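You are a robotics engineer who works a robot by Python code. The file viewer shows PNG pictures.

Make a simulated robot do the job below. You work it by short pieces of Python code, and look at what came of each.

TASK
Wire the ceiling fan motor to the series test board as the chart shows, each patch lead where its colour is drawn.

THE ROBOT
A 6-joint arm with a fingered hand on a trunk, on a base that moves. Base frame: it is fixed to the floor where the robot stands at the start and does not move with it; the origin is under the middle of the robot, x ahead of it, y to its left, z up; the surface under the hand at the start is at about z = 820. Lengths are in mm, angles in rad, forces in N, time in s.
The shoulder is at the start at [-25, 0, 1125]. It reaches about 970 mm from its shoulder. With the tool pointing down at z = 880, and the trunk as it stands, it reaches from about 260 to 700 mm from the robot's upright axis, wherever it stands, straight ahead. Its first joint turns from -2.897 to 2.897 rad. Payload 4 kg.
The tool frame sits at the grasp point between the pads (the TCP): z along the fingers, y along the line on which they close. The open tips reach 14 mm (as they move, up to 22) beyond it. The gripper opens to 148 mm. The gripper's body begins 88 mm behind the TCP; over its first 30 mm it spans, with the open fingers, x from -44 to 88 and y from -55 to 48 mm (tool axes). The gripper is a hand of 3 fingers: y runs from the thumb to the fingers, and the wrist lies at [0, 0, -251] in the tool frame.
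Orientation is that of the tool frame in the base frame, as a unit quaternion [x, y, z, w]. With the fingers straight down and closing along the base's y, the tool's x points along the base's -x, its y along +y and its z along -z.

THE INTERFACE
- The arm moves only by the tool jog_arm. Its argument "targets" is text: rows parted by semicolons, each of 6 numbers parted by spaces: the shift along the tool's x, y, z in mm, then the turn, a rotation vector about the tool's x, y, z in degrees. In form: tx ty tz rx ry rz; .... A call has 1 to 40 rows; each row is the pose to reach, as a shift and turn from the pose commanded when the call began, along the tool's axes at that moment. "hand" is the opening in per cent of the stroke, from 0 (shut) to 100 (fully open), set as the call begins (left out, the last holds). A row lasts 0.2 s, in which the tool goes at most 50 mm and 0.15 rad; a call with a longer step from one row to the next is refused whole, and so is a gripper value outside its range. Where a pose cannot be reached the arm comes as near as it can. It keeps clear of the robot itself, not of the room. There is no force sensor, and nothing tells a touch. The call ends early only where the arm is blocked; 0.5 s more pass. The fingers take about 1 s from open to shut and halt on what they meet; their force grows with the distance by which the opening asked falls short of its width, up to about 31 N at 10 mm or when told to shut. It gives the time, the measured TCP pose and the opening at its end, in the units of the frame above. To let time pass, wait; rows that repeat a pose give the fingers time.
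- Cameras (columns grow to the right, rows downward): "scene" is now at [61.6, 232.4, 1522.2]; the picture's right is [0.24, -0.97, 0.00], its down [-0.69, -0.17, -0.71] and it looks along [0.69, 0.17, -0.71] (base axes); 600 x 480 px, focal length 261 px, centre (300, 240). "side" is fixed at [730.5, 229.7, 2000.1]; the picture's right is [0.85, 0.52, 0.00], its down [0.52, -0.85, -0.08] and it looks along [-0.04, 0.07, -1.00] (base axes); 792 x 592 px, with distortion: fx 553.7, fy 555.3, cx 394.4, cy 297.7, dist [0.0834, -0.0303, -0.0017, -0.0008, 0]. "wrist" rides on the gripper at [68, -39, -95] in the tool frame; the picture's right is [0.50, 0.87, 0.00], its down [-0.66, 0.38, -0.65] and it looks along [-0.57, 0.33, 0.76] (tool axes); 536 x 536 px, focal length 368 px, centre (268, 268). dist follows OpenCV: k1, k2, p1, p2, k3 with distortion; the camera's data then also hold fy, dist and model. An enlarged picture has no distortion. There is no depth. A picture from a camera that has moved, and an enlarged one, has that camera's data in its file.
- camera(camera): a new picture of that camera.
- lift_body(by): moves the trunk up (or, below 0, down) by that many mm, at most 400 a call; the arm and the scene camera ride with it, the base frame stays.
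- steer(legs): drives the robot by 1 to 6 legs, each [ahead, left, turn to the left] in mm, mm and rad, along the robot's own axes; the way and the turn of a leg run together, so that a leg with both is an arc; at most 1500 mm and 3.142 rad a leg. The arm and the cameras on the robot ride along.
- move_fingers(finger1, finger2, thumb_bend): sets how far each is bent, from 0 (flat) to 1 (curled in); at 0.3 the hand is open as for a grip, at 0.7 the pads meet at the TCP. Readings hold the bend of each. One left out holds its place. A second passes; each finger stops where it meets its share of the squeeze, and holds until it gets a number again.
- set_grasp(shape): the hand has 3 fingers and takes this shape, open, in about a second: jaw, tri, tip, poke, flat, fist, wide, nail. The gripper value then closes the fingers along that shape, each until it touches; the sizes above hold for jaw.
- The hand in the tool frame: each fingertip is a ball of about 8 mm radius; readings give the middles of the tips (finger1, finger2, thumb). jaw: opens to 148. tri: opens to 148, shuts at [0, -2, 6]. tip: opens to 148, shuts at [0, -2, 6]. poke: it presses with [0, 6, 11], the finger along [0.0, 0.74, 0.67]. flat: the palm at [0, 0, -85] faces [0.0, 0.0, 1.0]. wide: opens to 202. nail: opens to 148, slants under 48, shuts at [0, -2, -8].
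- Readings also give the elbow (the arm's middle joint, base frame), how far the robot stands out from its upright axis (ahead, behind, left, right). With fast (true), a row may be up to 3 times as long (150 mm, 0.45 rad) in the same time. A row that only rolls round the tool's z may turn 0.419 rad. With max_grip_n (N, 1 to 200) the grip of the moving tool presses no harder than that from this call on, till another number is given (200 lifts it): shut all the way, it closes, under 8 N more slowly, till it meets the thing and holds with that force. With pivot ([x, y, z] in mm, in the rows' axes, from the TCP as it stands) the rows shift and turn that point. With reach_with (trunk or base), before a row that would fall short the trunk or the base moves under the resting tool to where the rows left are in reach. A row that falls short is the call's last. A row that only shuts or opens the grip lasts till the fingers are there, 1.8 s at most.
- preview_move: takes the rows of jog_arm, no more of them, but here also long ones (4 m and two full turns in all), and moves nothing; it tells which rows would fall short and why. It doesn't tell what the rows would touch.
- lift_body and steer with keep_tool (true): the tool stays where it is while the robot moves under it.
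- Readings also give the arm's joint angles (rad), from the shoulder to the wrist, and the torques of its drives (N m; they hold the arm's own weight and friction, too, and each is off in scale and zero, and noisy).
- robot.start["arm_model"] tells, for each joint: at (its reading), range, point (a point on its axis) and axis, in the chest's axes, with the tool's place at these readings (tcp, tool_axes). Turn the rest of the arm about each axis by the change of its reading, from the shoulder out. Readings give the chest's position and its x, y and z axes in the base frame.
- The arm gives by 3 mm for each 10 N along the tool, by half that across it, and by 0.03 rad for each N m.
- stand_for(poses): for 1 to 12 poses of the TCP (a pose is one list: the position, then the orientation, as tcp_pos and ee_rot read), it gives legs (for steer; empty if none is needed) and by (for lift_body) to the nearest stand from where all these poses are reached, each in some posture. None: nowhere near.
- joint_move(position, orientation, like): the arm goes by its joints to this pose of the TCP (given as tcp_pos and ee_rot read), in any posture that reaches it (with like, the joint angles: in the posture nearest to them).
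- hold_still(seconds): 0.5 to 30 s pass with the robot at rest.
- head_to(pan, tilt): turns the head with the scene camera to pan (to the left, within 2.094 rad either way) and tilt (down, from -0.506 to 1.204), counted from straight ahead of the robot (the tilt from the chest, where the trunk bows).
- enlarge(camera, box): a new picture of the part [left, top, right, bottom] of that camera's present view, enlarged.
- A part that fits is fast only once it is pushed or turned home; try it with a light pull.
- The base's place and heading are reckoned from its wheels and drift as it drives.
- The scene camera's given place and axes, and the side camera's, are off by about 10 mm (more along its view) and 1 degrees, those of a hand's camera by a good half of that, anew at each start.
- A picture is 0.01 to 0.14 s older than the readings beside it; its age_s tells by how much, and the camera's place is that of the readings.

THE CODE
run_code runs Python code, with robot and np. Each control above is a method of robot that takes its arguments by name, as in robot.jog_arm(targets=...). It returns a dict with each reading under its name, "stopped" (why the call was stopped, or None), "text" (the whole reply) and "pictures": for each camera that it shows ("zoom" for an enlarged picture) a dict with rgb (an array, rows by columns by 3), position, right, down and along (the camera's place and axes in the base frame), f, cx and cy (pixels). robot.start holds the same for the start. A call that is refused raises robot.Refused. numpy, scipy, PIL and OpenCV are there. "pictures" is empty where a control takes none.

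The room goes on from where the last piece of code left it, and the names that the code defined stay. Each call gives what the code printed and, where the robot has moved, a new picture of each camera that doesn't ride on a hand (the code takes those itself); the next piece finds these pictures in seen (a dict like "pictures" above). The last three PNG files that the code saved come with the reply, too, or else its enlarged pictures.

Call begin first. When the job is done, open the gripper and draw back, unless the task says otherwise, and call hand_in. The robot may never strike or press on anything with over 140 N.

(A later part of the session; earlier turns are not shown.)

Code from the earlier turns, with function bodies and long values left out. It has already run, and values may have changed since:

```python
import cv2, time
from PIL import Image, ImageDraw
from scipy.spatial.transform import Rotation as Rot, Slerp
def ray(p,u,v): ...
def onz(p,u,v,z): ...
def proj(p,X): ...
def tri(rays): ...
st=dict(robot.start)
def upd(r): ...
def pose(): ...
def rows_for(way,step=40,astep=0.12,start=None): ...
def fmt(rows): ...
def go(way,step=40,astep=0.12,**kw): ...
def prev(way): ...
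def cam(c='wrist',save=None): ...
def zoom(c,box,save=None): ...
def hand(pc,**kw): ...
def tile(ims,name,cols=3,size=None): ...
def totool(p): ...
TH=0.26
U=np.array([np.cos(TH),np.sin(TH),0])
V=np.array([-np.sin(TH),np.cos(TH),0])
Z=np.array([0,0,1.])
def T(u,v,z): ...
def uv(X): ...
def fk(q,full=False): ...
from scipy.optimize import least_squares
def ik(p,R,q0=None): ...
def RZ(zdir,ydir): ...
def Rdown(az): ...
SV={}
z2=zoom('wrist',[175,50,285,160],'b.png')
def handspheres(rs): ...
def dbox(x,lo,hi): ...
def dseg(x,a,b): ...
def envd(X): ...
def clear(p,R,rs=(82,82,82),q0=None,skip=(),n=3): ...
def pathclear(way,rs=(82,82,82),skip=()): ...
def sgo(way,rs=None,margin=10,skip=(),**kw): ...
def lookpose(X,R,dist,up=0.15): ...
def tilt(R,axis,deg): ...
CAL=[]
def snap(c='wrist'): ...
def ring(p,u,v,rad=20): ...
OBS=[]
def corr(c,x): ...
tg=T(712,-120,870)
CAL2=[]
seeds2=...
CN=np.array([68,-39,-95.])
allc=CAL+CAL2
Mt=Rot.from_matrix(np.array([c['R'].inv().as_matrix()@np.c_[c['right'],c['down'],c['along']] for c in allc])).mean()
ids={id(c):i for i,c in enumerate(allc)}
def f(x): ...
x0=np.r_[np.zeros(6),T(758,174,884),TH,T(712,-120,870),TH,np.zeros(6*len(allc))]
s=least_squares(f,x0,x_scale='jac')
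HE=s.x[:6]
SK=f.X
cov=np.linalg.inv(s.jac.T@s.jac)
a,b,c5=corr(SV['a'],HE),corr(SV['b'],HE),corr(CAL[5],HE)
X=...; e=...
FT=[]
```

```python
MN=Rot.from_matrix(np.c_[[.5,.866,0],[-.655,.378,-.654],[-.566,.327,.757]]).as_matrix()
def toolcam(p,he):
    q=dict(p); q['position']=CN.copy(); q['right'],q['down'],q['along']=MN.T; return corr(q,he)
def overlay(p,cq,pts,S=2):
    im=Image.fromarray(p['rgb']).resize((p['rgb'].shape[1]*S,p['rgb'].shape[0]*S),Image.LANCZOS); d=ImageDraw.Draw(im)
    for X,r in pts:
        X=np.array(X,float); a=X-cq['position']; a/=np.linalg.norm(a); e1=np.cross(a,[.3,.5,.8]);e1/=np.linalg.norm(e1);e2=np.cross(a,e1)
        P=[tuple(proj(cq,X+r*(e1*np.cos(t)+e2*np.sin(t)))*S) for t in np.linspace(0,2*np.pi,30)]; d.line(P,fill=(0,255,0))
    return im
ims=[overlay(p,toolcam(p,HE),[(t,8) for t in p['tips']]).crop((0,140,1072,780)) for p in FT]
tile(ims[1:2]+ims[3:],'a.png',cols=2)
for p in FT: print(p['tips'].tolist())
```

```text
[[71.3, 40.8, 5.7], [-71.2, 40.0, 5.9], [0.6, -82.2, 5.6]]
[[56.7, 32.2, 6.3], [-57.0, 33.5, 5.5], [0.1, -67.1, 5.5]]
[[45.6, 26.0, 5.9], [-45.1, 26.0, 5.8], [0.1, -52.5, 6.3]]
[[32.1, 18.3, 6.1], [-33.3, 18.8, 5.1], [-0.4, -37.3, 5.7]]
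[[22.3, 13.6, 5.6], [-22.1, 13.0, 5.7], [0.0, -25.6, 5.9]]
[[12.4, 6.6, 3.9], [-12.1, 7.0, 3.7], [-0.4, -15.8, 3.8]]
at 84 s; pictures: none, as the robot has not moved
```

View /workdir/runs/start0/a.png

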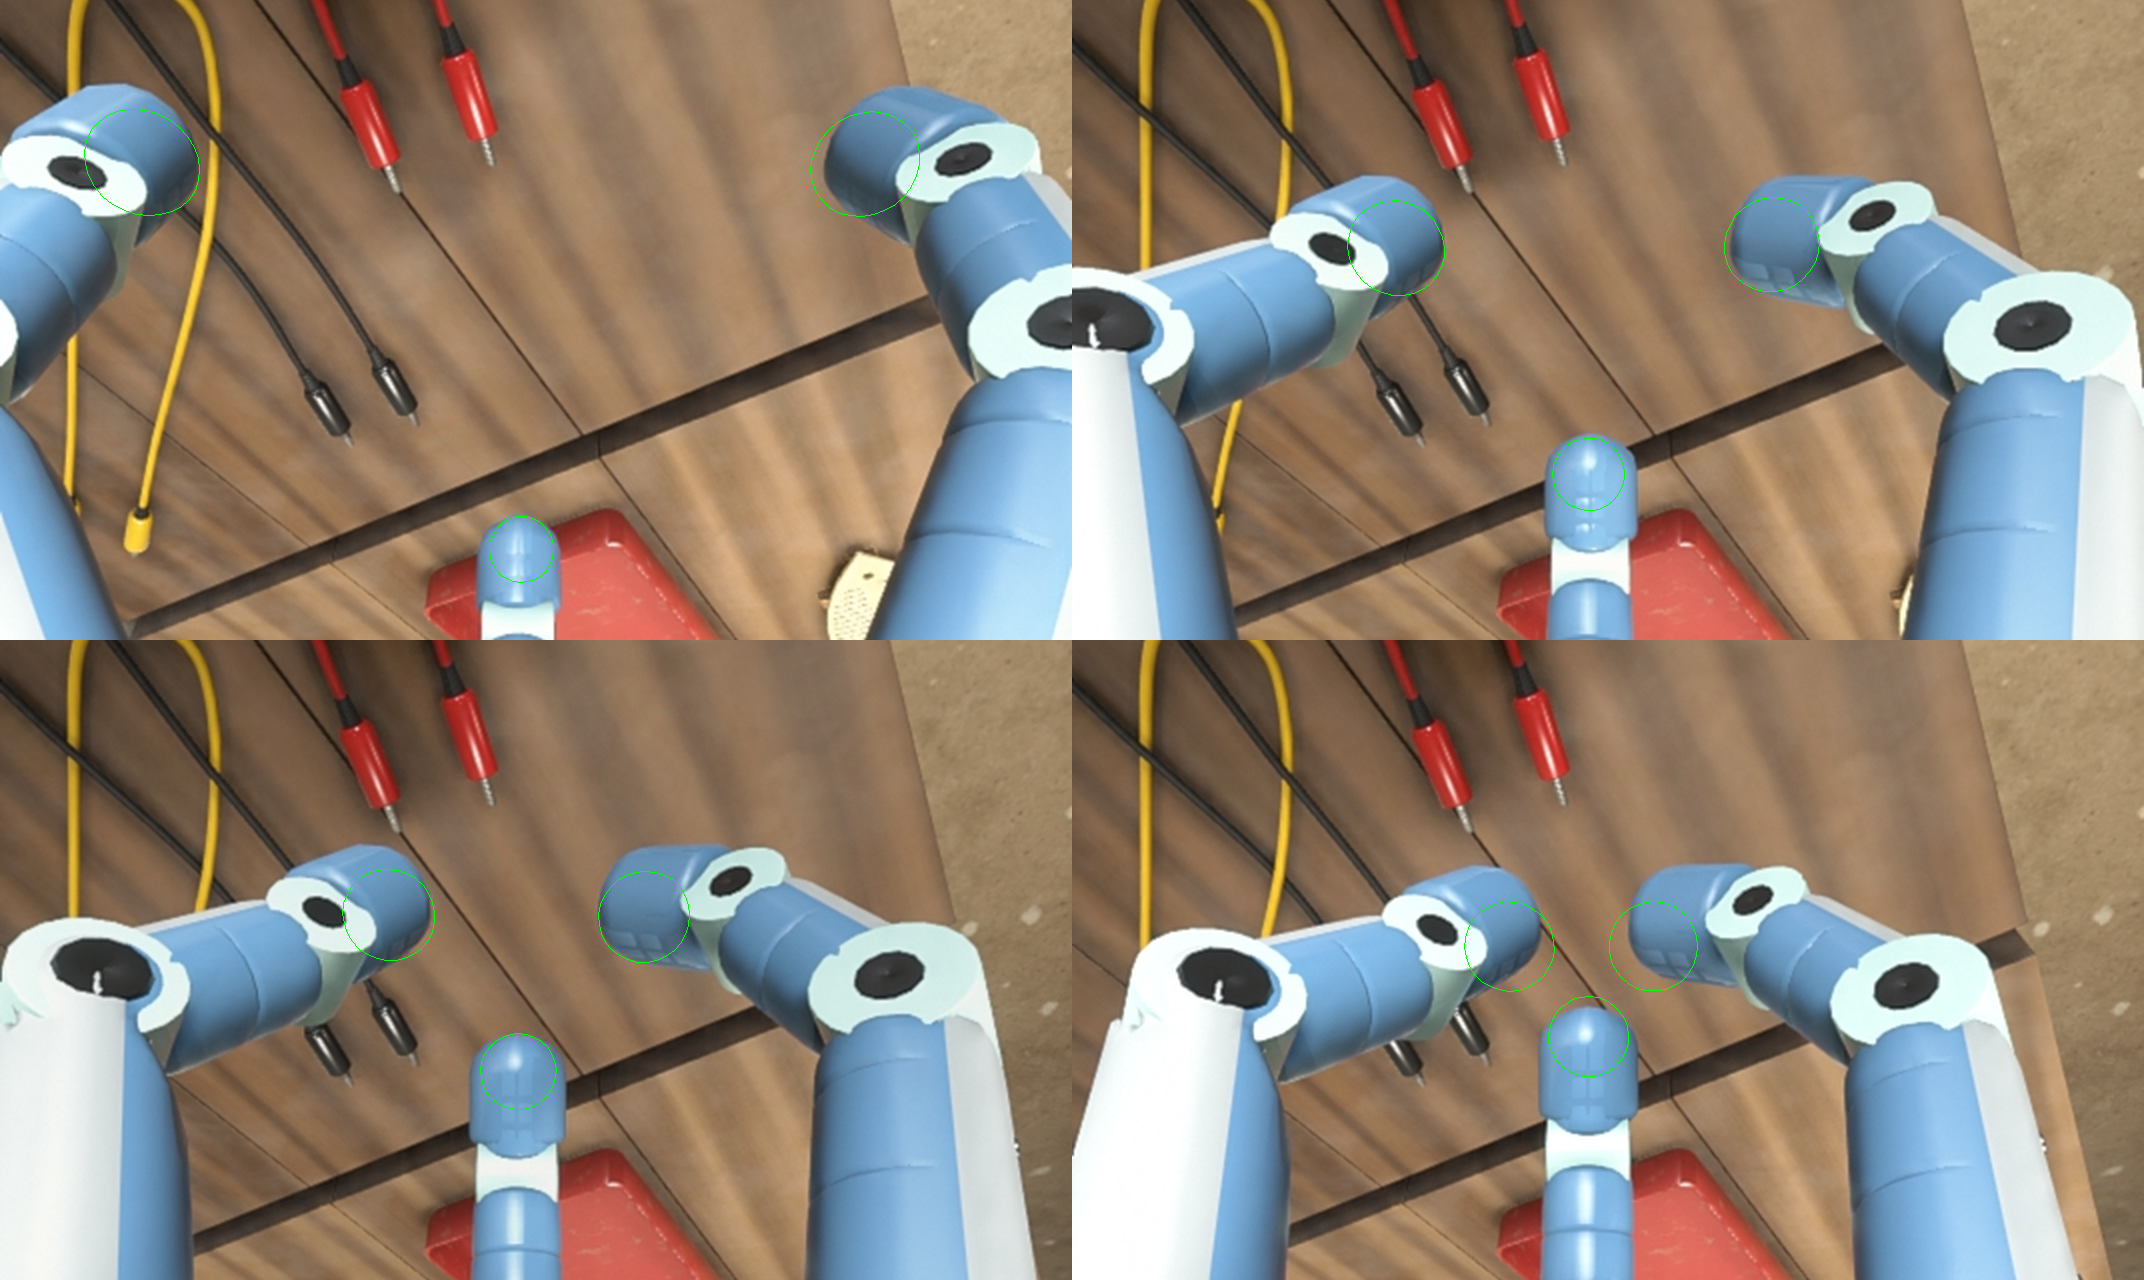

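```python
def snap(c='wrist',hold=True):
    if hold: upd(robot.hold_still(seconds=0.5))
    r=robot.camera(camera=c); p=dict(r['pictures'][c]); p['P'],p['R']=pose(); p['tips']=np.array(st['fingertips']); return p
def fing(f1=None,f2=None,th=None):
    kw={k:v for k,v in dict(finger1=f1,finger2=f2,thumb_bend=th).items() if v is not None}
    upd(robot.move_fingers(**kw)); print(kw,'w',st['grip_width'],st['bend'],st['fingertips'])
upd(robot.hold_still(seconds=0.5)); print(st['fingertips'],st['bend'])
for b in [0.55,0.58,0.61,0.64,0.67,0.70,0.75]:
    fing(b,b,0.5)
w=snap(); fing(0.6,0.6,0.6);fing(th=0.7);fing(th=0.75);fing(th=0.8); w2=snap(); fing(0.6,0.6,0.5)
tile([w,w2],'a.png',cols=2)
```

```text
[[14.7, 8.9, 5.3], [-15.9, 8.9, 6.7], [-0.7, -18.7, 5.8]] [0.65, 0.64, 0.64]
{'finger1': 0.55, 'finger2': 0.55, 'thumb_bend': 0.5} w 54.6 [0.55, 0.55, 0.5] [[31.0, 18.2, 6.5], [-30.8, 18.1, 5.5], [-0.2, -44.4, 5.8]]
{'finger1': 0.58, 'finger2': 0.58, 'thumb_bend': 0.5} w 51.8 [0.57, 0.57, 0.5] [[27.8, 16.2, 5.3], [-27.9, 15.1, 6.3], [-0.2, -44.4, 5.8]]
{'finger1': 0.61, 'finger2': 0.61, 'thumb_bend': 0.5} w 45.9 [0.61, 0.61, 0.5] [[21.7, 12.3, 5.8], [-21.6, 12.3, 5.9], [-0.2, -44.4, 5.8]]
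{'finger1': 0.64, 'finger2': 0.64, 'thumb_bend': 0.5} w 41.5 [0.64, 0.64, 0.5] [[16.4, 9.3, 5.7], [-17.7, 9.4, 6.1], [-0.2, -44.4, 5.8]]
{'finger1': 0.67, 'finger2': 0.67, 'thumb_bend': 0.5} w 37.7 [0.67, 0.67, 0.5] [[11.9, 7.4, 6.1], [-12.0, 6.7, 6.5], [-0.2, -44.4, 5.8]]
{'finger1': 0.7, 'finger2': 0.7, 'thumb_bend': 0.5} w 34.4 [0.7, 0.7, 0.5] [[8.2, 3.6, 6.1], [-6.9, 3.3, 6.2], [-0.2, -44.4, 5.8]]
{'finger1': 0.75, 'finger2': 0.75, 'thumb_bend': 0.5} w 30.3 [0.72, 0.72, 0.5] [[6.1, 0.2, 3.1], [-6.2, 0.7, 2.5], [-0.2, -44.4, 5.8]]
{'finger1': 0.6, 'finger2': 0.6, 'thumb_bend': 0.6} w 30.5 [0.6, 0.6, 0.6] [[21.9, 12.8, 6.4], [-23.4, 12.9, 5.7], [0.8, -26.4, 5.5]]
{'thumb_bend': 0.7} w 16.3 [0.6, 0.6, 0.7] [[23.1, 13.2, 5.8], [-23.4, 12.9, 5.7], [0.2, -8.4, 6.1]]
{'thumb_bend': 0.75} w 10.9 [0.6, 0.6, 0.76] [[23.1, 13.2, 5.8], [-23.4, 12.9, 5.7], [-0.7, 0.7, 0.9]]
{'thumb_bend': 0.8} w 14.1 [0.6, 0.6, 0.84] [[23.1, 13.2, 5.8], [-23.4, 12.9, 5.7], [-0.5, 12.4, -13.1]]
{'finger1': 0.6, 'finger2': 0.6, 'thumb_bend': 0.5} w 47.2 [0.6, 0.6, 0.5] [[23.1, 13.2, 5.8], [-23.4, 12.9, 5.7], [-0.4, -44.8, 5.7]]
at 97 s; pictures: scene, side, a.png
```

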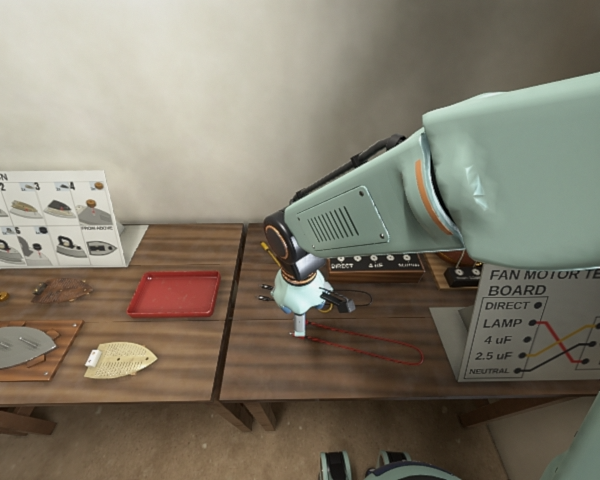

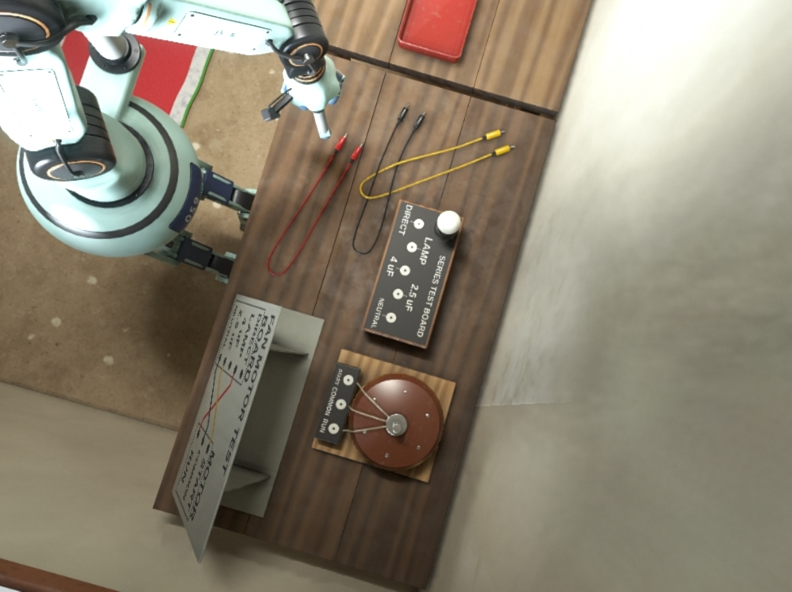

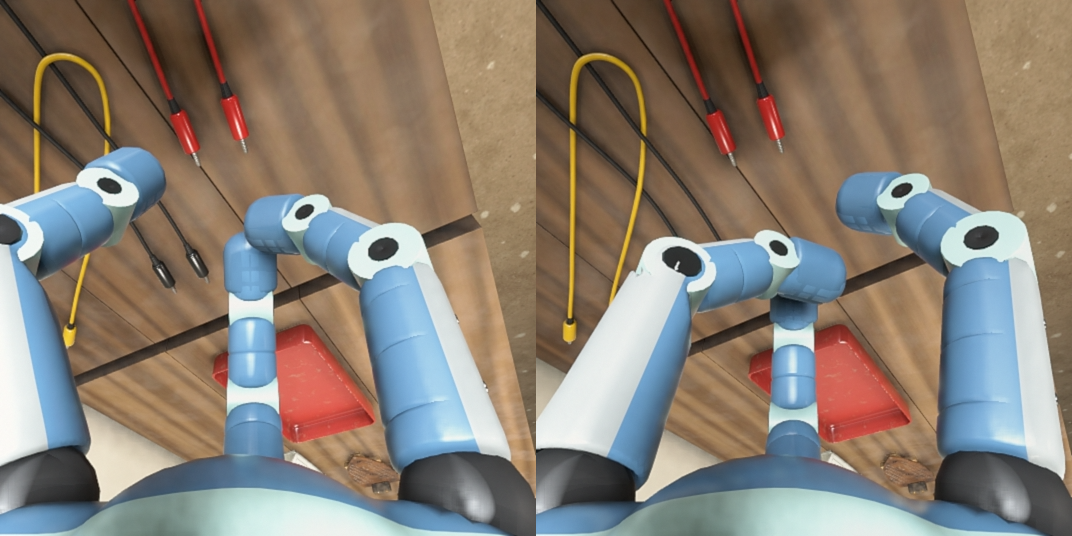

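```python
def zsnap(box,c='wrist',hold=False):
    if hold: upd(robot.hold_still(seconds=0.5))
    r=robot.enlarge(camera=c,box=[int(round(b)) for b in box]); p=dict(r['pictures']['zoom']); p['P'],p['R']=pose(); p['tips']=np.array(st['fingertips']); return p
z4=zsnap([150,65,270,185]); tile([z4],'a.png',cols=1)
q=corr(z2,HE)
for nm,uvp in dict(tip=(478,198),front=(380,171),back=(153,118),relief=(78,91),e1=(280,88),e2=(258,197),p1=(430,173),p2=(424,200)).items(): print(nm,uv(onz(q,*uvp,827)))
def Rpick(d,t=50):
    d=np.array(d,float);d[2]=0;d/=np.linalg.norm(d); t=np.radians(t)
    return RZ(d*np.sin(t)-Z*np.cos(t),-d*np.cos(t)-Z*np.sin(t))
PIN=np.array([0,8.7,6.])
R=Rpick(T(-0.17,1,0)); p=T(552,400,829)-R.apply(PIN); print(clear(p,R,(26,26,45),n=8))
```

```text
tip [551.2 431.1 827. ]
front [547.9 418.  827. ]
back [541.5 388.6 827. ]
relief [538.4 379.3 827. ]
e1 [538.  405.3 827. ]
e2 [551.1 401.6 827. ]
p1 [548.1 424.7 827. ]
p2 [551.5 423.8 827. ]
(array([-0.1,  0.7,  0. ,  2.1, -1.8, -0.9, -3. ]), np.float64(1.0555034313073405e-11), [(-2.3, 'tip', 'table'), (-2.3, 'tip', 'table'), (-2.2, 'dj', 'table'), (-2.2, 'dj', 'table'), (5.8, 'mid', 'table'), (5.8, 'mid', 'table'), (11.3, 'kn', 'table'), (11.3, 'kn', 'table')])
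at 97 s; pictures: a.png
```

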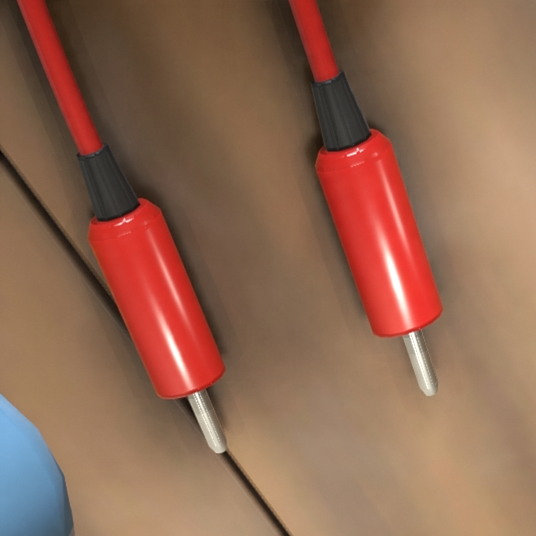

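```python
for nm,a_,b_ in [('r1',(478,198),(432,394)),('r2',(411,475),(221,452))]:
    X,e=tri([ray(corr(z2,HE),*a_),ray(corr(z4,HE),*b_)]); print(nm,uv(X),e)
NAMES=['DIRECT','LAMP','4uF','2.5uF','NEUTRAL','START','COMMON','RUN']; SKT=dict(zip(NAMES,SK))
def azd(a): return T(np.cos(np.radians(a)),np.sin(np.radians(a)),0)
def Rins(lean,t=50):
    d=azd(lean); return Rot.from_rotvec(np.cross(Z,d)*np.pi/2)*Rpick(d,t)
def ikm(p,R):
    best=[]
    for q7 in(-2,0,2):
        for q5 in(-0.7,0.7):
            q,res=ik(p,R,[0,0.5,0,1.6,q5,1.0,q7])
            if res<1e-3 and q[5]>0: return q
    return None
for nm in ['LAMP','2.5uF','NEUTRAL','START','COMMON','RUN']:
    for lean in [0,45,70,90,110,135,180,225,270]:
        R=Rins(lean); p=SKT[nm]+Z*18-R.apply(PIN); q=ikm(p,R)
        if q is None: continue
        q,res,o=clear(p,R,(17,17,25),q,skip=('tip','dj','mid'),n=3)
        if o[0][0]>-5: print(nm,lean,np.round(q,2).tolist(),o)
```

```text
r1 [552.7 431.2 823.6] [0.5, 0.5]
r2 [592.1 421.6 822.7] [0.6, 0.6]
LAMP 90 [-0.35, 0.86, 0.0, 1.35, -0.75, 1.21, 2.34] [(-4.2, 'prox', 'bulb'), (-3.0, 'base', 'bulb'), (-0.1, 'kn', 'board')]
LAMP 110 [-0.37, 0.74, 0.0, 1.63, -0.98, 0.95, 2.3] [(-0.1, 'kn', 'board'), (0.7, 'prox', 'bulb'), (2.1, 'kn', 'bulb')]
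LAMP 135 [-0.33, 0.61, 0.0, 1.91, -1.41, 0.67, 2.34] [(-0.1, 'kn', 'board'), (7.1, 'kn', 'bulb'), (18.0, 'prox', 'bulb')]
LAMP 225 [0.19, 0.58, 0.0, 1.97, 1.56, 0.58, -2.39] [(-0.1, 'kn', 'board'), (22.1, 'fore', 'chart'), (22.6, 'body', 'chart')]
LAMP 270 [0.23, 0.81, 0.0, 1.45, 0.81, 1.11, -2.31] [(-0.1, 'kn', 'board'), (22.2, 'prox', 'board'), (36.3, 'kn', 'bulb')]
2.5uF 45 [-0.08, 1.13, 0.0, 0.75, -0.44, 1.69, 2.51] [(-0.1, 'kn', 'board'), (22.2, 'prox', 'board'), (30.2, 'body', 'bulb')]
2.5uF 70 [-0.15, 0.93, 0.0, 1.19, -0.64, 1.34, 2.37] [(-0.1, 'kn', 'board'), (15.5, 'body', 'bulb'), (16.7, 'body', 'bulb')]
2.5uF 90 [-0.19, 0.79, 0.0, 1.48, -0.83, 1.07, 2.29] [(-0.1, 'kn', 'board'), (6.2, 'cam', 'bulb'), (9.0, 'cam', 'bulb')]
2.5uF 135 [-0.12, 0.57, 0.0, 1.99, -1.63, 0.55, 2.41] [(-0.1, 'kn', 'board'), (23.4, 'prox', 'board'), (36.9, 'cam', 'bulb')]
2.5uF 180 [0.16, 0.51, 0.0, 2.16, 2.8, 0.37, -2.93] [(11.5, 'kn', 'board'), (27.0, 'body', 'chart'), (29.1, 'fore', 'chart')]
2.5uF 270 [0.39, 0.89, 0.0, 1.29, 0.73, 1.26, -2.35] [(-0.1, 'kn', 'board'), (22.2, 'prox', 'board'), (30.8, 'fore', 'chart')]
NEUTRAL 45 [-0.01, 1.12, 0.0, 0.77, -0.47, 1.65, 2.46] [(-0.1, 'kn', 'board'), (22.2, 'prox', 'board'), (42.6, 'base', 'board')]
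NEUTRAL 70 [-0.07, 0.91, 0.0, 1.22, -0.67, 1.29, 2.32] [(-0.1, 'kn', 'board'), (22.2, 'prox', 'board'), (42.6, 'base', 'board')]
NEUTRAL 90 [-0.1, 0.78, 0.0, 1.51, -0.87, 1.01, 2.26] [(-0.1, 'kn', 'board'), (22.2, 'prox', 'board'), (42.6, 'base', 'board')]
NEUTRAL 110 [-0.09, 0.67, 0.0, 1.76, -1.16, 0.76, 2.26] [(-0.1, 'kn', 'board'), (22.2, 'prox', 'board'), (36.3, 'cam', 'bulb')]
NEUTRAL 135 [-0.01, 0.57, 0.0, 2.0, -1.75, 0.49, 2.43] [(-0.1, 'kn', 'board'), (23.4, 'prox', 'board'), (43.0, 'kn', 'board')]
NEUTRAL 270 [0.46, 0.95, 0.0, 1.17, 0.69, 1.34, -2.36] [(20.3, 'kn', 'board'), (23.2, 'prox', 'motor'), (24.2, 'fore', 'chart')]
START 45 [0.21, 1.02, 0.0, 1.03, -0.55, 1.41, 2.36] [(5.1, 'kn', 'motor'), (7.8, 'prox', 'motor'), (8.2, 'kn', 'motor')]
START 70 [0.17, 0.84, 0.0, 1.42, -0.78, 1.06, 2.26] [(8.2, 'kn', 'motor'), (18.6, 'cam', 'motor'), (26.1, 'kn', 'block')]
START 90 [0.16, 0.72, 0.0, 1.68, -1.05, 0.79, 2.25] [(8.2, 'kn', 'motor'), (25.3, 'prox', 'board'), (28.6, 'prox', 'motor')]
START 110 [0.21, 0.64, 0.0, 1.9, -1.47, 0.56, 2.35] [(12.0, 'kn', 'motor'), (14.6, 'fore', 'chart'), (26.1, 'kn', 'block')]
COMMON 70 [0.25, 0.87, 0.0, 1.37, -0.8, 1.03, 2.18] [(-2.1, 'kn', 'motor'), (0.1, 'kn', 'block'), (1.5, 'prox', 'motor')]
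COMMON 90 [0.25, 0.75, 0.0, 1.64, -1.07, 0.75, 2.17] [(0.1, 'kn', 'block'), (8.2, 'kn', 'motor'), (12.7, 'cam', 'motor')]
RUN 90 [0.34, 0.78, 0.0, 1.57, -1.06, 0.71, 2.09] [(0.1, 'kn', 'block'), (3.0, 'kn', 'motor'), (5.2, 'prox', 'motor')]
at 97 s; pictures: none, as the robot has not moved
```

```python
d=T(6.4,29.4,0); d/=np.linalg.norm(d); G=T(543.9,399.4,827)
R=Rpick(d,50); p=G+Z*45-R.apply(PIN)
sgo([(T(530,400,1000),Rdown(-30)),(T(540,400,980),Rdown(-110))],margin=25)
sgo([(p+Z*50,R),(p,R)],margin=20)
w=snap(); z5=zsnap([168,110,368,310]); tile([w,z5],'a.png',cols=2)
```

```text
check ((146.0, 'tip', 'table'), np.float64(0.0), np.float64(0.23), [-0.56, 0.22, 0.0, 2.1, -0.11, 0.72, 1.51])
at [417.9 525.7 980.9] err [-1.1  0.3  0.9] ang 0.008 w 47.3 q [-0.564, 0.215, 0.0, 2.1, -0.101, 0.719, 1.51]
check ((40.4, 'tip', 'table'), np.float64(0.0), np.float64(0.36), [-0.07, 0.56, 0.0, 2.41, 1.83, 0.85, 0.04])
at [422.9 527.1 881.5] err [ 0.   0.3 -1. ] ang 0.004 w 47.3 q [-0.073, 0.571, 0.0, 2.412, 1.829, 0.86, 0.031]
at 106 s; pictures: scene, side, a.png
```

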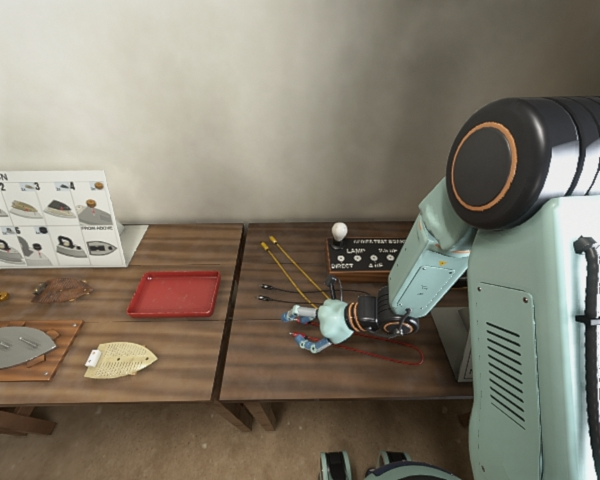

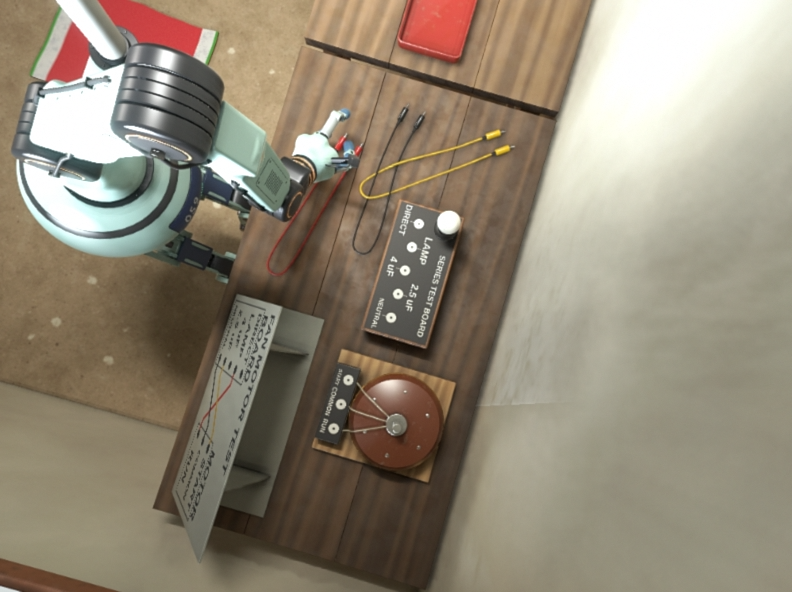

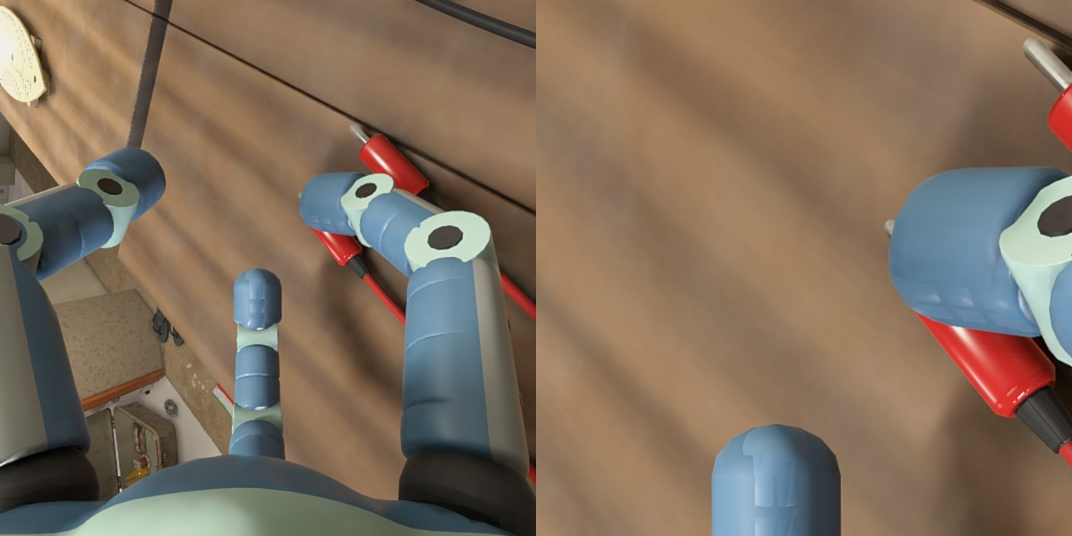

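```python
for nm,a_,b_,c_ in [('r1',(478,198),(432,394),(351,220)),('r2',(411,475),(221,452),(491,41))]:
    X,e=tri([ray(corr(z2,HE),*a_),ray(corr(z4,HE),*b_),ray(corr(z5,HE),*c_)]); print(nm,uv(X),e)
p=G+Z*16-R.apply(PIN)
go([(p,R)],step=15)
w=snap(); z6=zsnap([198,140,358,300]); tile([w,z6],'a.png',cols=2)
```

```text
r1 [552.1 431.  825.9] [0.6, 0.7, 0.5]
r2 [590.9 421.4 825.5] [0.7, 0.9, 0.3]
at [423.  527.4 852.7] err [ 0.1  0.6 -0.8] ang 0.006 w 47.3 q [-0.072, 0.661, 0.0, 2.384, 1.878, 0.876, -0.047]
at 107 s; pictures: scene, side, a.png
```

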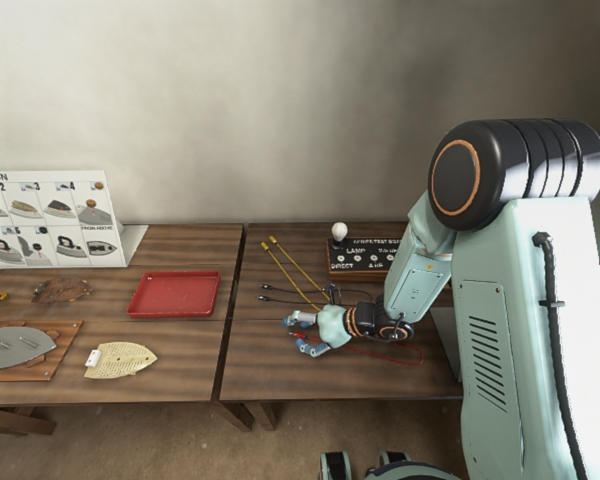

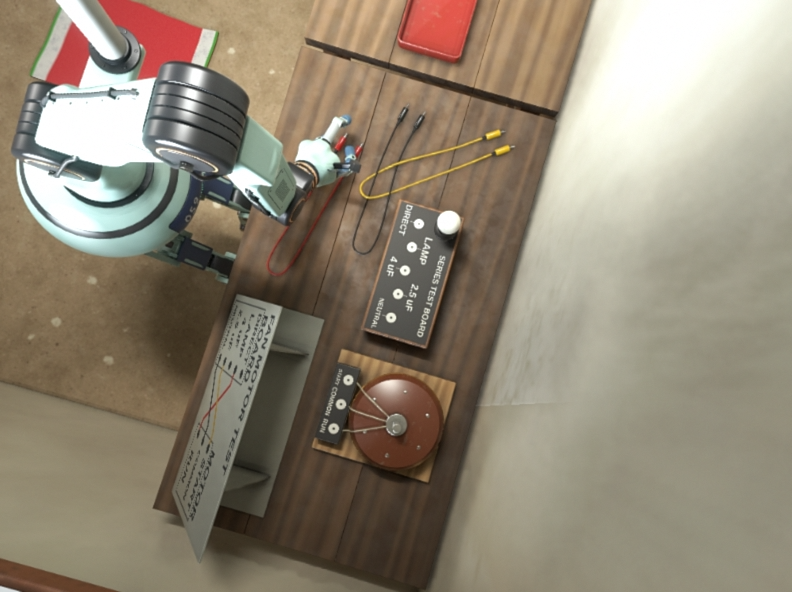

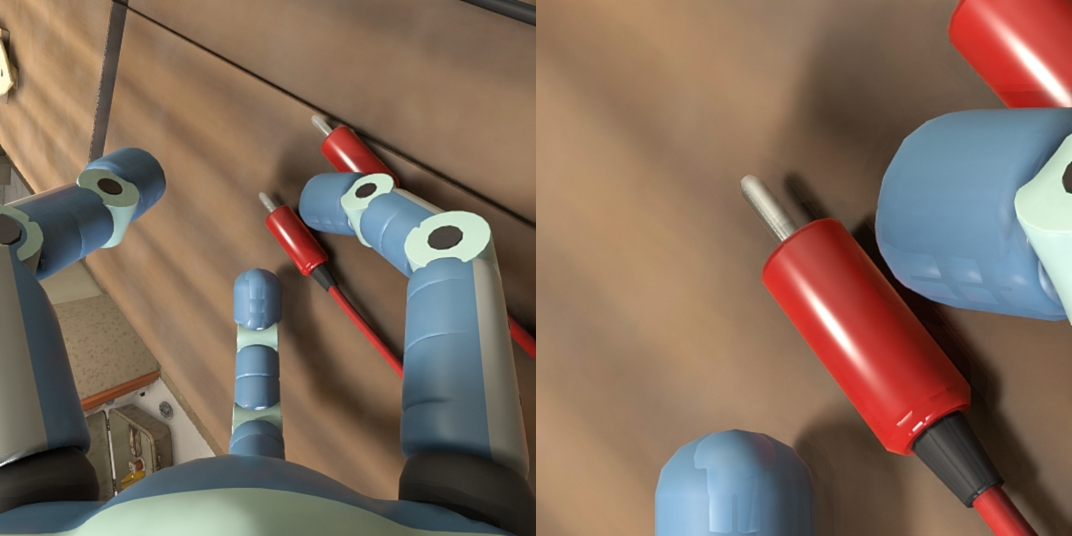

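```python
def rel(dp,drot=None,n=1,pivot=None,**kw):
    P,R=pose(); dl=R.inv().apply(dp); rl=np.zeros(3) if drot is None else np.degrees(R.inv().apply(drot))
    rows=[np.r_[dl,rl]*(i+1)/n for i in range(n)]
    if pivot is not None: kw['pivot']=[float(x) for x in pivot]
    return upd(robot.jog_arm(targets=fmt(rows),**kw))
def tipsw():
    P,R=pose(); return np.array([uv(P+R.apply(t)) for t in st['fingertips']])
q=corr(z6,HE); a_=onz(q,210,178,826.5); b_=onz(q,451,495,826.5); print(uv(a_),uv(b_),np.linalg.norm(a_-b_))
P,R=pose(); print('in tool',R.inv().apply(a_-P),R.inv().apply(b_-P))
qt=toolcam(z6,HE)
def shift(a,b,box):
    x0,y0,x1,y1=box; A_=cv2.cvtColor(a['rgb'][y0:y1,x0:x1],cv2.COLOR_RGB2GRAY).astype(np.float32); B_=cv2.cvtColor(b['rgb'][y0:y1,x0:x1],cv2.COLOR_RGB2GRAY).astype(np.float32)
    W=np.eye(2,3,dtype=np.float32)
    try: cc,W=cv2.findTransformECC(A_,B_,W,cv2.MOTION_TRANSLATION,(3,50,1e-4),None,3); return W[:,2].round(2).tolist()
    except Exception as e: return None
fing(0.625,0.625,0.56)
w0=snap()
for dz in [5,3,2,1.5,1.5]:
    rel(-Z*dz); w=snap(); print(uv(pose()[0]),tipsw()[:2,2],st['fingertips'][:2],shift(w0,w,(335,178,378,215)),shift(w0,w,(243,300,275,345)),st['joint torques'])
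z6=zsnap([198,140,358,300]); tile([w,z6],'a.png',cols=2)
```

```text
[552.2 430.4 826.5] [539.  378.5 826.5] 53.52847527670455
in tool [ 1.5  0.8 40.2] [-0.4 35.1 -0.8]
{'finger1': 0.625, 'finger2': 0.625, 'thumb_bend': 0.56} w 34.7 [0.62, 0.62, 0.56] [[20.0, 12.5, 5.3], [-19.8, 11.9, 5.9], [-0.3, -33.9, 6.5]]
[545.6 399.8 849. ] [837.1 836.1] [[20.0, 10.9, 5.5], [-19.8, 11.9, 5.9]] [-0.3799999952316284, 0.019999999552965164] [0.029999999329447746, -0.019999999552965164] [-0.11, -16.69, -0.41, -1.39, -0.17, 0.96, -0.09]
[544.6 400.1 845.9] [829.4 832.9] [[21.8, 15.4, 7.4], [-19.8, 11.9, 5.9]] [-0.44999998807907104, -0.7900000214576721] [0.019999999552965164, -0.029999999329447746] [-0.66, -16.58, 0.01, -0.88, -0.1, 1.02, -0.21]
[543.1 400.4 843.5] [832.7 830.6] [[19.0, 10.1, 4.8], [-19.8, 11.9, 5.9]] [-0.699999988079071, 0.5400000214576721] [0.019999999552965164, -0.0] [0.15, -17.61, -0.48, -0.86, -0.2, 0.94, -0.16]
[545.1 399.  841.8] [829.4 828.9] [[20.0, 11.8, 5.2], [-19.8, 11.9, 5.9]] [-0.3700000047683716, -1.159999966621399] [0.05000000074505806, -0.019999999552965164] [-0.53, -17.59, -0.23, -0.69, -0.12, 0.95, -0.1]
[545.4 400.1 840.8] [829.4 828. ] [[19.7, 10.9, 4.8], [-19.8, 11.0, 6.7]] [-0.7599999904632568, -0.9900000095367432] [-0.8100000023841858, -2.0999999046325684] [-0.49, -16.91, 0.42, -1.27, -0.12, 0.87, -0.12]
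at 115 s; pictures: scene, side, a.png
```

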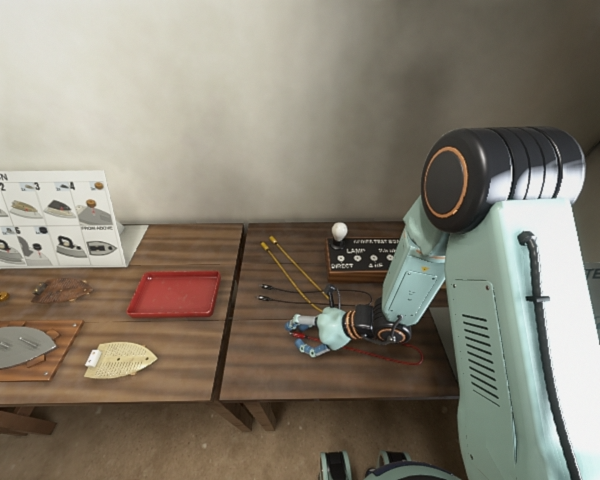

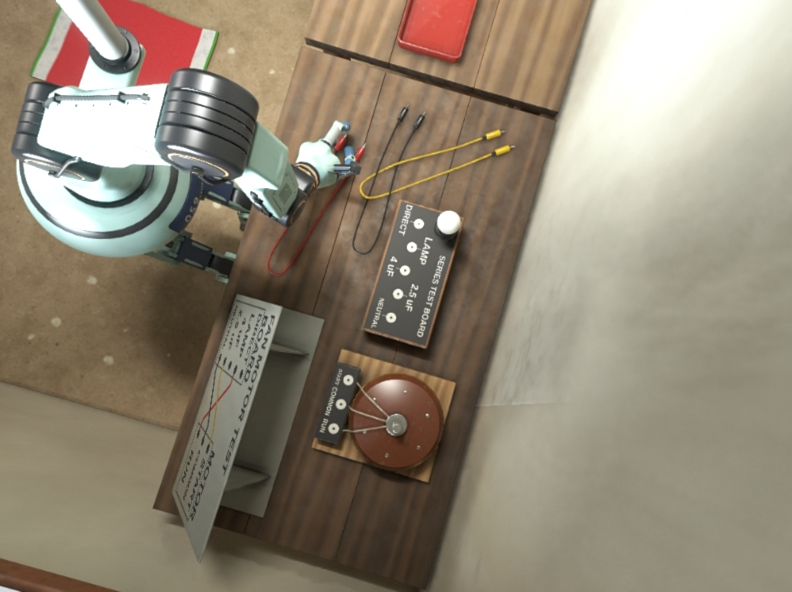

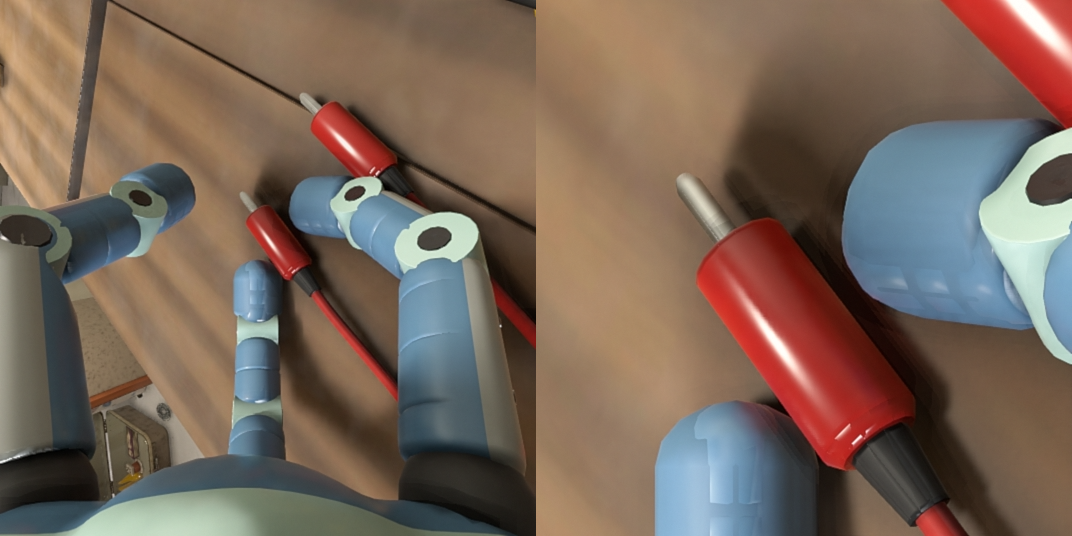

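```python
fing(0.645,0.645); rel(-Z*1.8); w=snap(); za=zsnap([198,140,358,300]); print(uv(pose()[0]),tipsw(),st['fingertips'])
fing(0.72,0.72); w=snap(); zb=zsnap([198,140,358,300]); print(uv(pose()[0]),tipsw(),st['fingertips'],st['bend'],st['joint torques'])
tile([za,zb,w],'a.png',cols=3)
```

```text
{'finger1': 0.645, 'finger2': 0.645} w 32.1 [0.64, 0.64, 0.56] [[16.9, 10.5, 5.1], [-16.3, 8.5, 6.1], [-0.3, -33.9, 6.5]]
[545.6 400.3 840.7] [[561.9 392.7 829.1]
 [529.6 402.9 830.2]
 [550.9 426.5 862.6]] [[17.5, 11.5, 4.3], [-16.3, 8.5, 6.1], [-0.3, -33.9, 6.5]]
{'finger1': 0.72, 'finger2': 0.72} w 18.8 [0.72, 0.63, 0.56] [[5.1, 0.4, 4.5], [-15.5, 4.8, 10.4], [-0.3, -33.9, 6.5]]
[545.6 400.4 840.2] [[548.3 399.  833.7]
 [527.5 410.3 829.7]
 [550.8 426.6 862.1]] [[2.9, 5.5, 3.6], [-19.8, 4.3, 11.2], [-0.3, -33.9, 6.5]] [0.71, 0.63, 0.56] [-0.61, -17.72, -0.34, -1.22, -0.15, 1.01, -0.07]
at 120 s; pictures: scene, side, a.png
```

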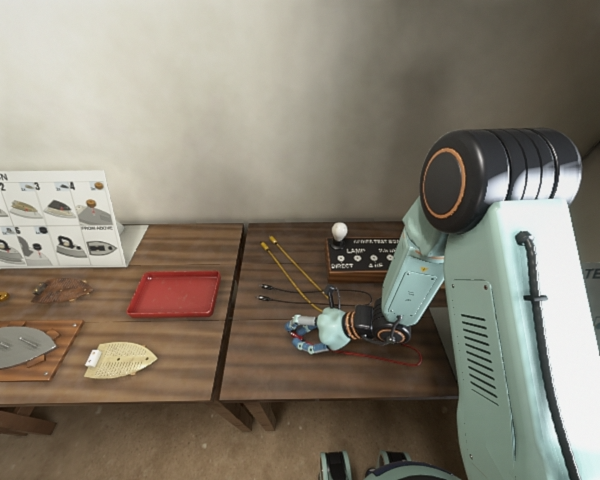

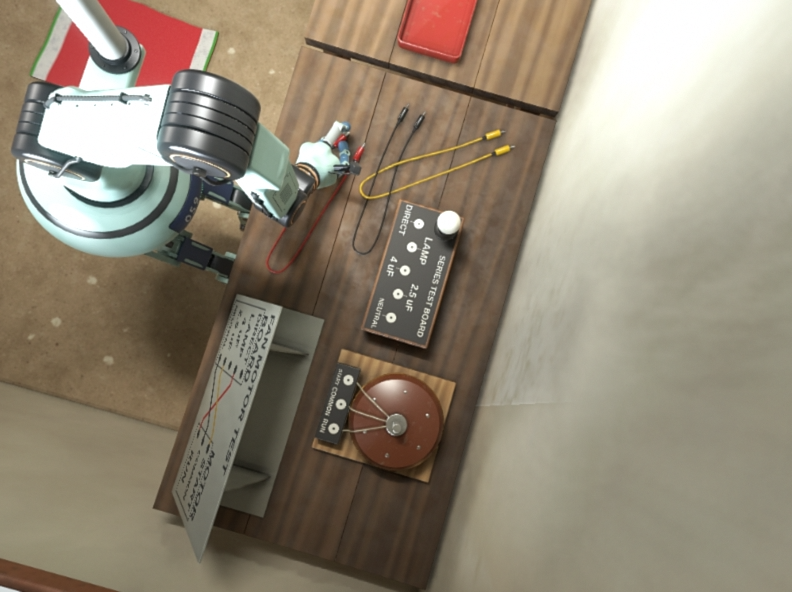

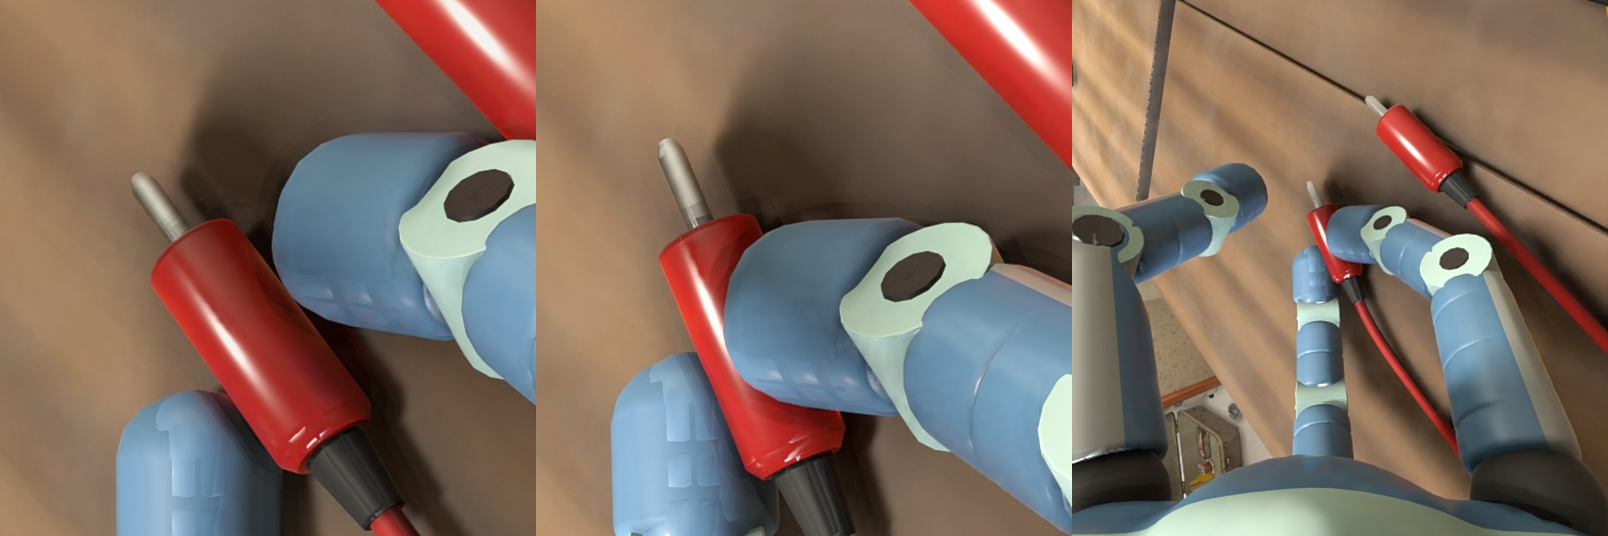

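```python
fing(0.625,0.625); w=snap(); za=zsnap([198,140,358,300]); print(uv(pose()[0]),tipsw(),st['fingertips'])
tile([za,w],'a.png',cols=2)
```

```text
{'finger1': 0.625, 'finger2': 0.625} w 33.3 [0.63, 0.62, 0.56] [[16.0, 12.3, 5.9], [-20.0, 12.3, 4.6], [-0.3, -33.9, 6.5]]
[544.8 401.1 841.5] [[561.4 391.1 828.8]
 [525.2 402.9 829. ]
 [549.9 427.3 863.4]] [[18.2, 14.0, 3.3], [-19.7, 11.0, 6.1], [-0.3, -33.9, 6.5]]
at 123 s; pictures: scene, side, a.png
```

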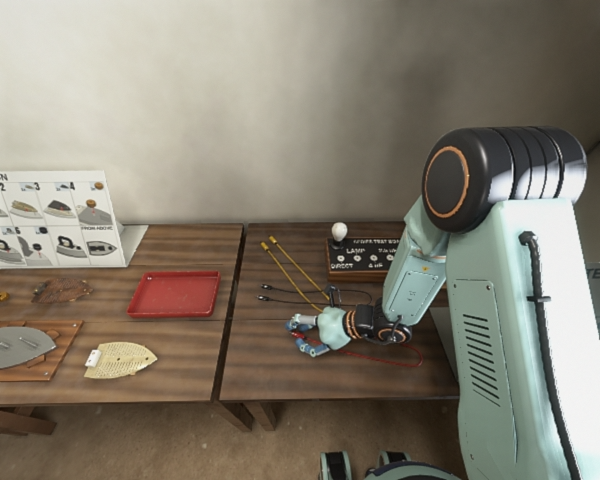

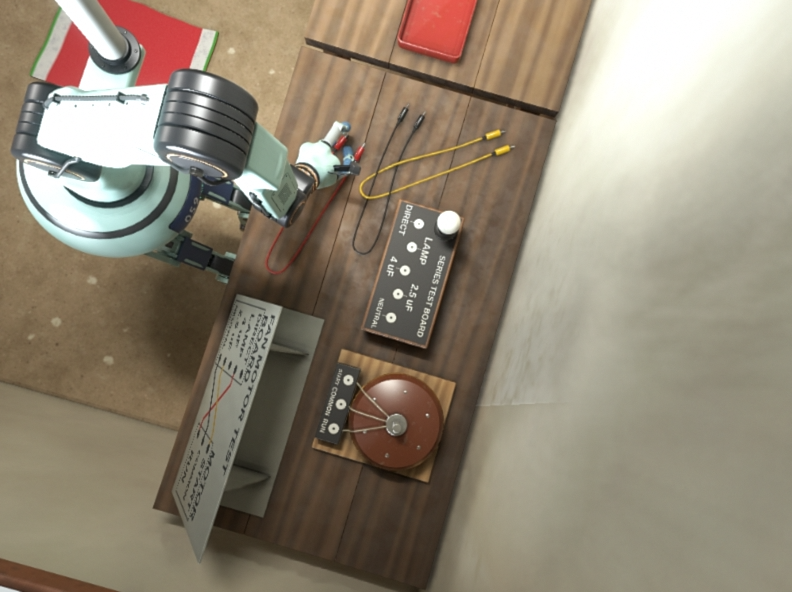

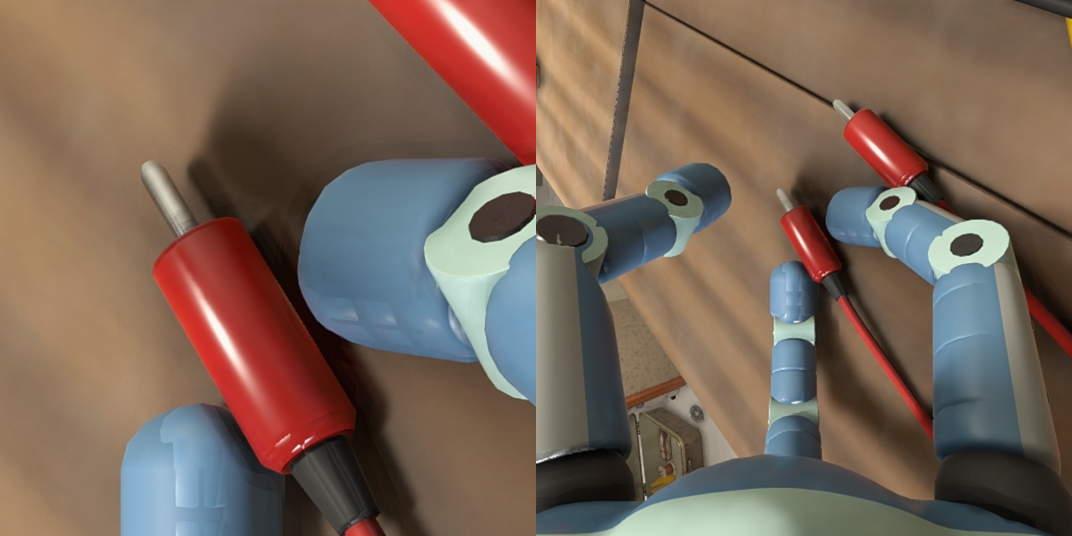

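```python
w0=snap()
for i in range(4):
    w=snap(); print(st['fingertips'],shift(w0,w,(330,185,378,225)),shift(w0,w,(243,300,275,345)))
rel(Z*4)
w0=snap()
for i in range(4):
    w=snap(); print(st['fingertips'],shift(w0,w,(330,185,378,225)),shift(w0,w,(243,300,275,345)))
print(uv(pose()[0]))
```

```text
[[15.1, 12.2, 6.4], [-19.7, 11.0, 6.1], [-0.3, -33.9, 6.5]] [-10.65999984741211, 3.0299999713897705] [0.019999999552965164, -0.009999999776482582]
[[18.3, 13.6, 4.9], [-19.7, 11.0, 6.1], [-0.3, -33.9, 6.5]] [1.4299999475479126, -0.949999988079071] [0.029999999329447746, 0.009999999776482582]
[[16.0, 13.4, 4.4], [-19.7, 11.0, 6.1], [-0.3, -33.9, 6.5]] [-6.769999980926514, 1.5] [0.009999999776482582, -0.009999999776482582]
[[17.5, 13.3, 4.9], [-19.7, 11.0, 6.1], [-0.3, -33.9, 6.5]] [-5.889999866485596, 0.8600000143051147] [0.009999999776482582, 0.0]
[[12.8, 12.0, 6.7], [-19.7, 11.0, 6.1], [-0.3, -33.9, 6.5]] [-1.2100000381469727, -9.0600004196167] [0.019999999552965164, -0.0]
[[18.6, 11.8, 5.3], [-19.7, 11.0, 6.1], [-0.3, -33.9, 6.5]] None [0.009999999776482582, -0.0]
[[20.2, 11.5, 5.9], [-19.7, 11.0, 6.1], [-0.3, -33.9, 6.5]] [-13.479999542236328, -2.890000104904175] [0.019999999552965164, -0.0]
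[[20.2, 11.5, 5.9], [-19.7, 11.0, 6.1], [-0.3, -33.9, 6.5]] None [-0.0, -0.0]
[544.9 401.3 843.6]
at 130 s; pictures: scene, side
```

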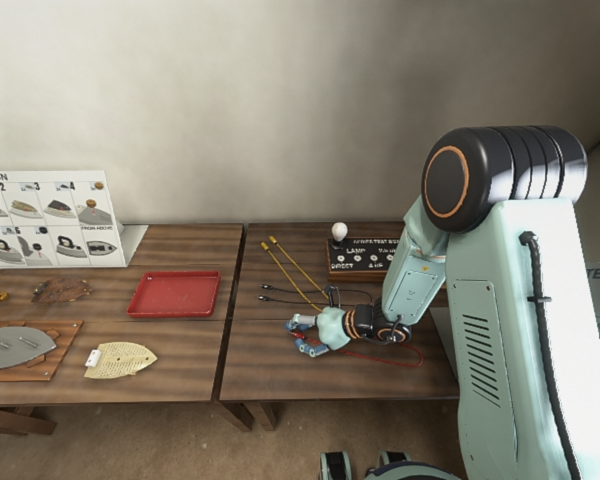

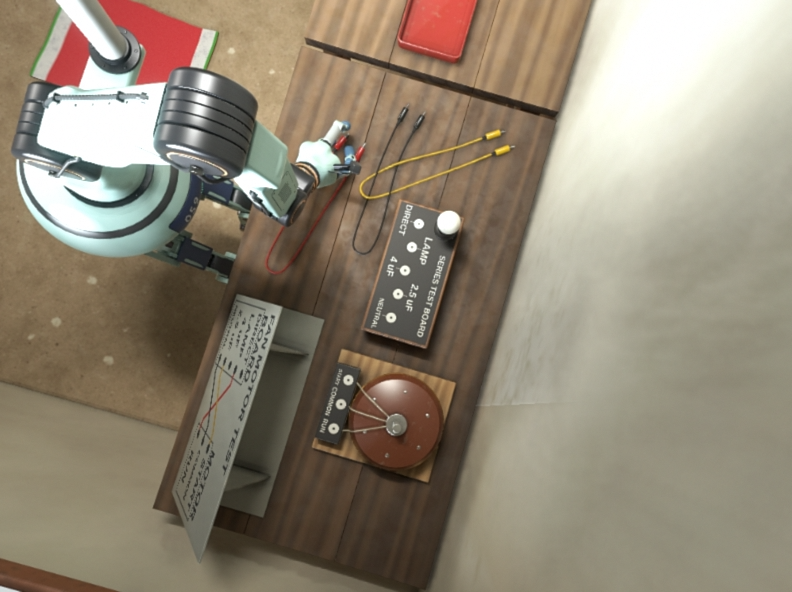

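```python
rel(Z*8); hand(19); za=zsnap([198,140,358,300],hold=True); print(uv(pose()[0]),st['fingertips'],st['shape'])
tile([za],'a.png',cols=1)
```

```text
tip 19 w 27.8 [0.7, 0.7, 0.62] [[9.5, 5.2, 1.1], [-10.2, 6.3, 1.7], [-0.1, -17.8, 3.1]]
[544.2 400.6 850.7] [[18.8, 11.0, 5.8], [-18.8, 11.8, 6.2], [0.2, -22.5, 5.8]] tip
at 132 s; pictures: scene, side, a.png
```

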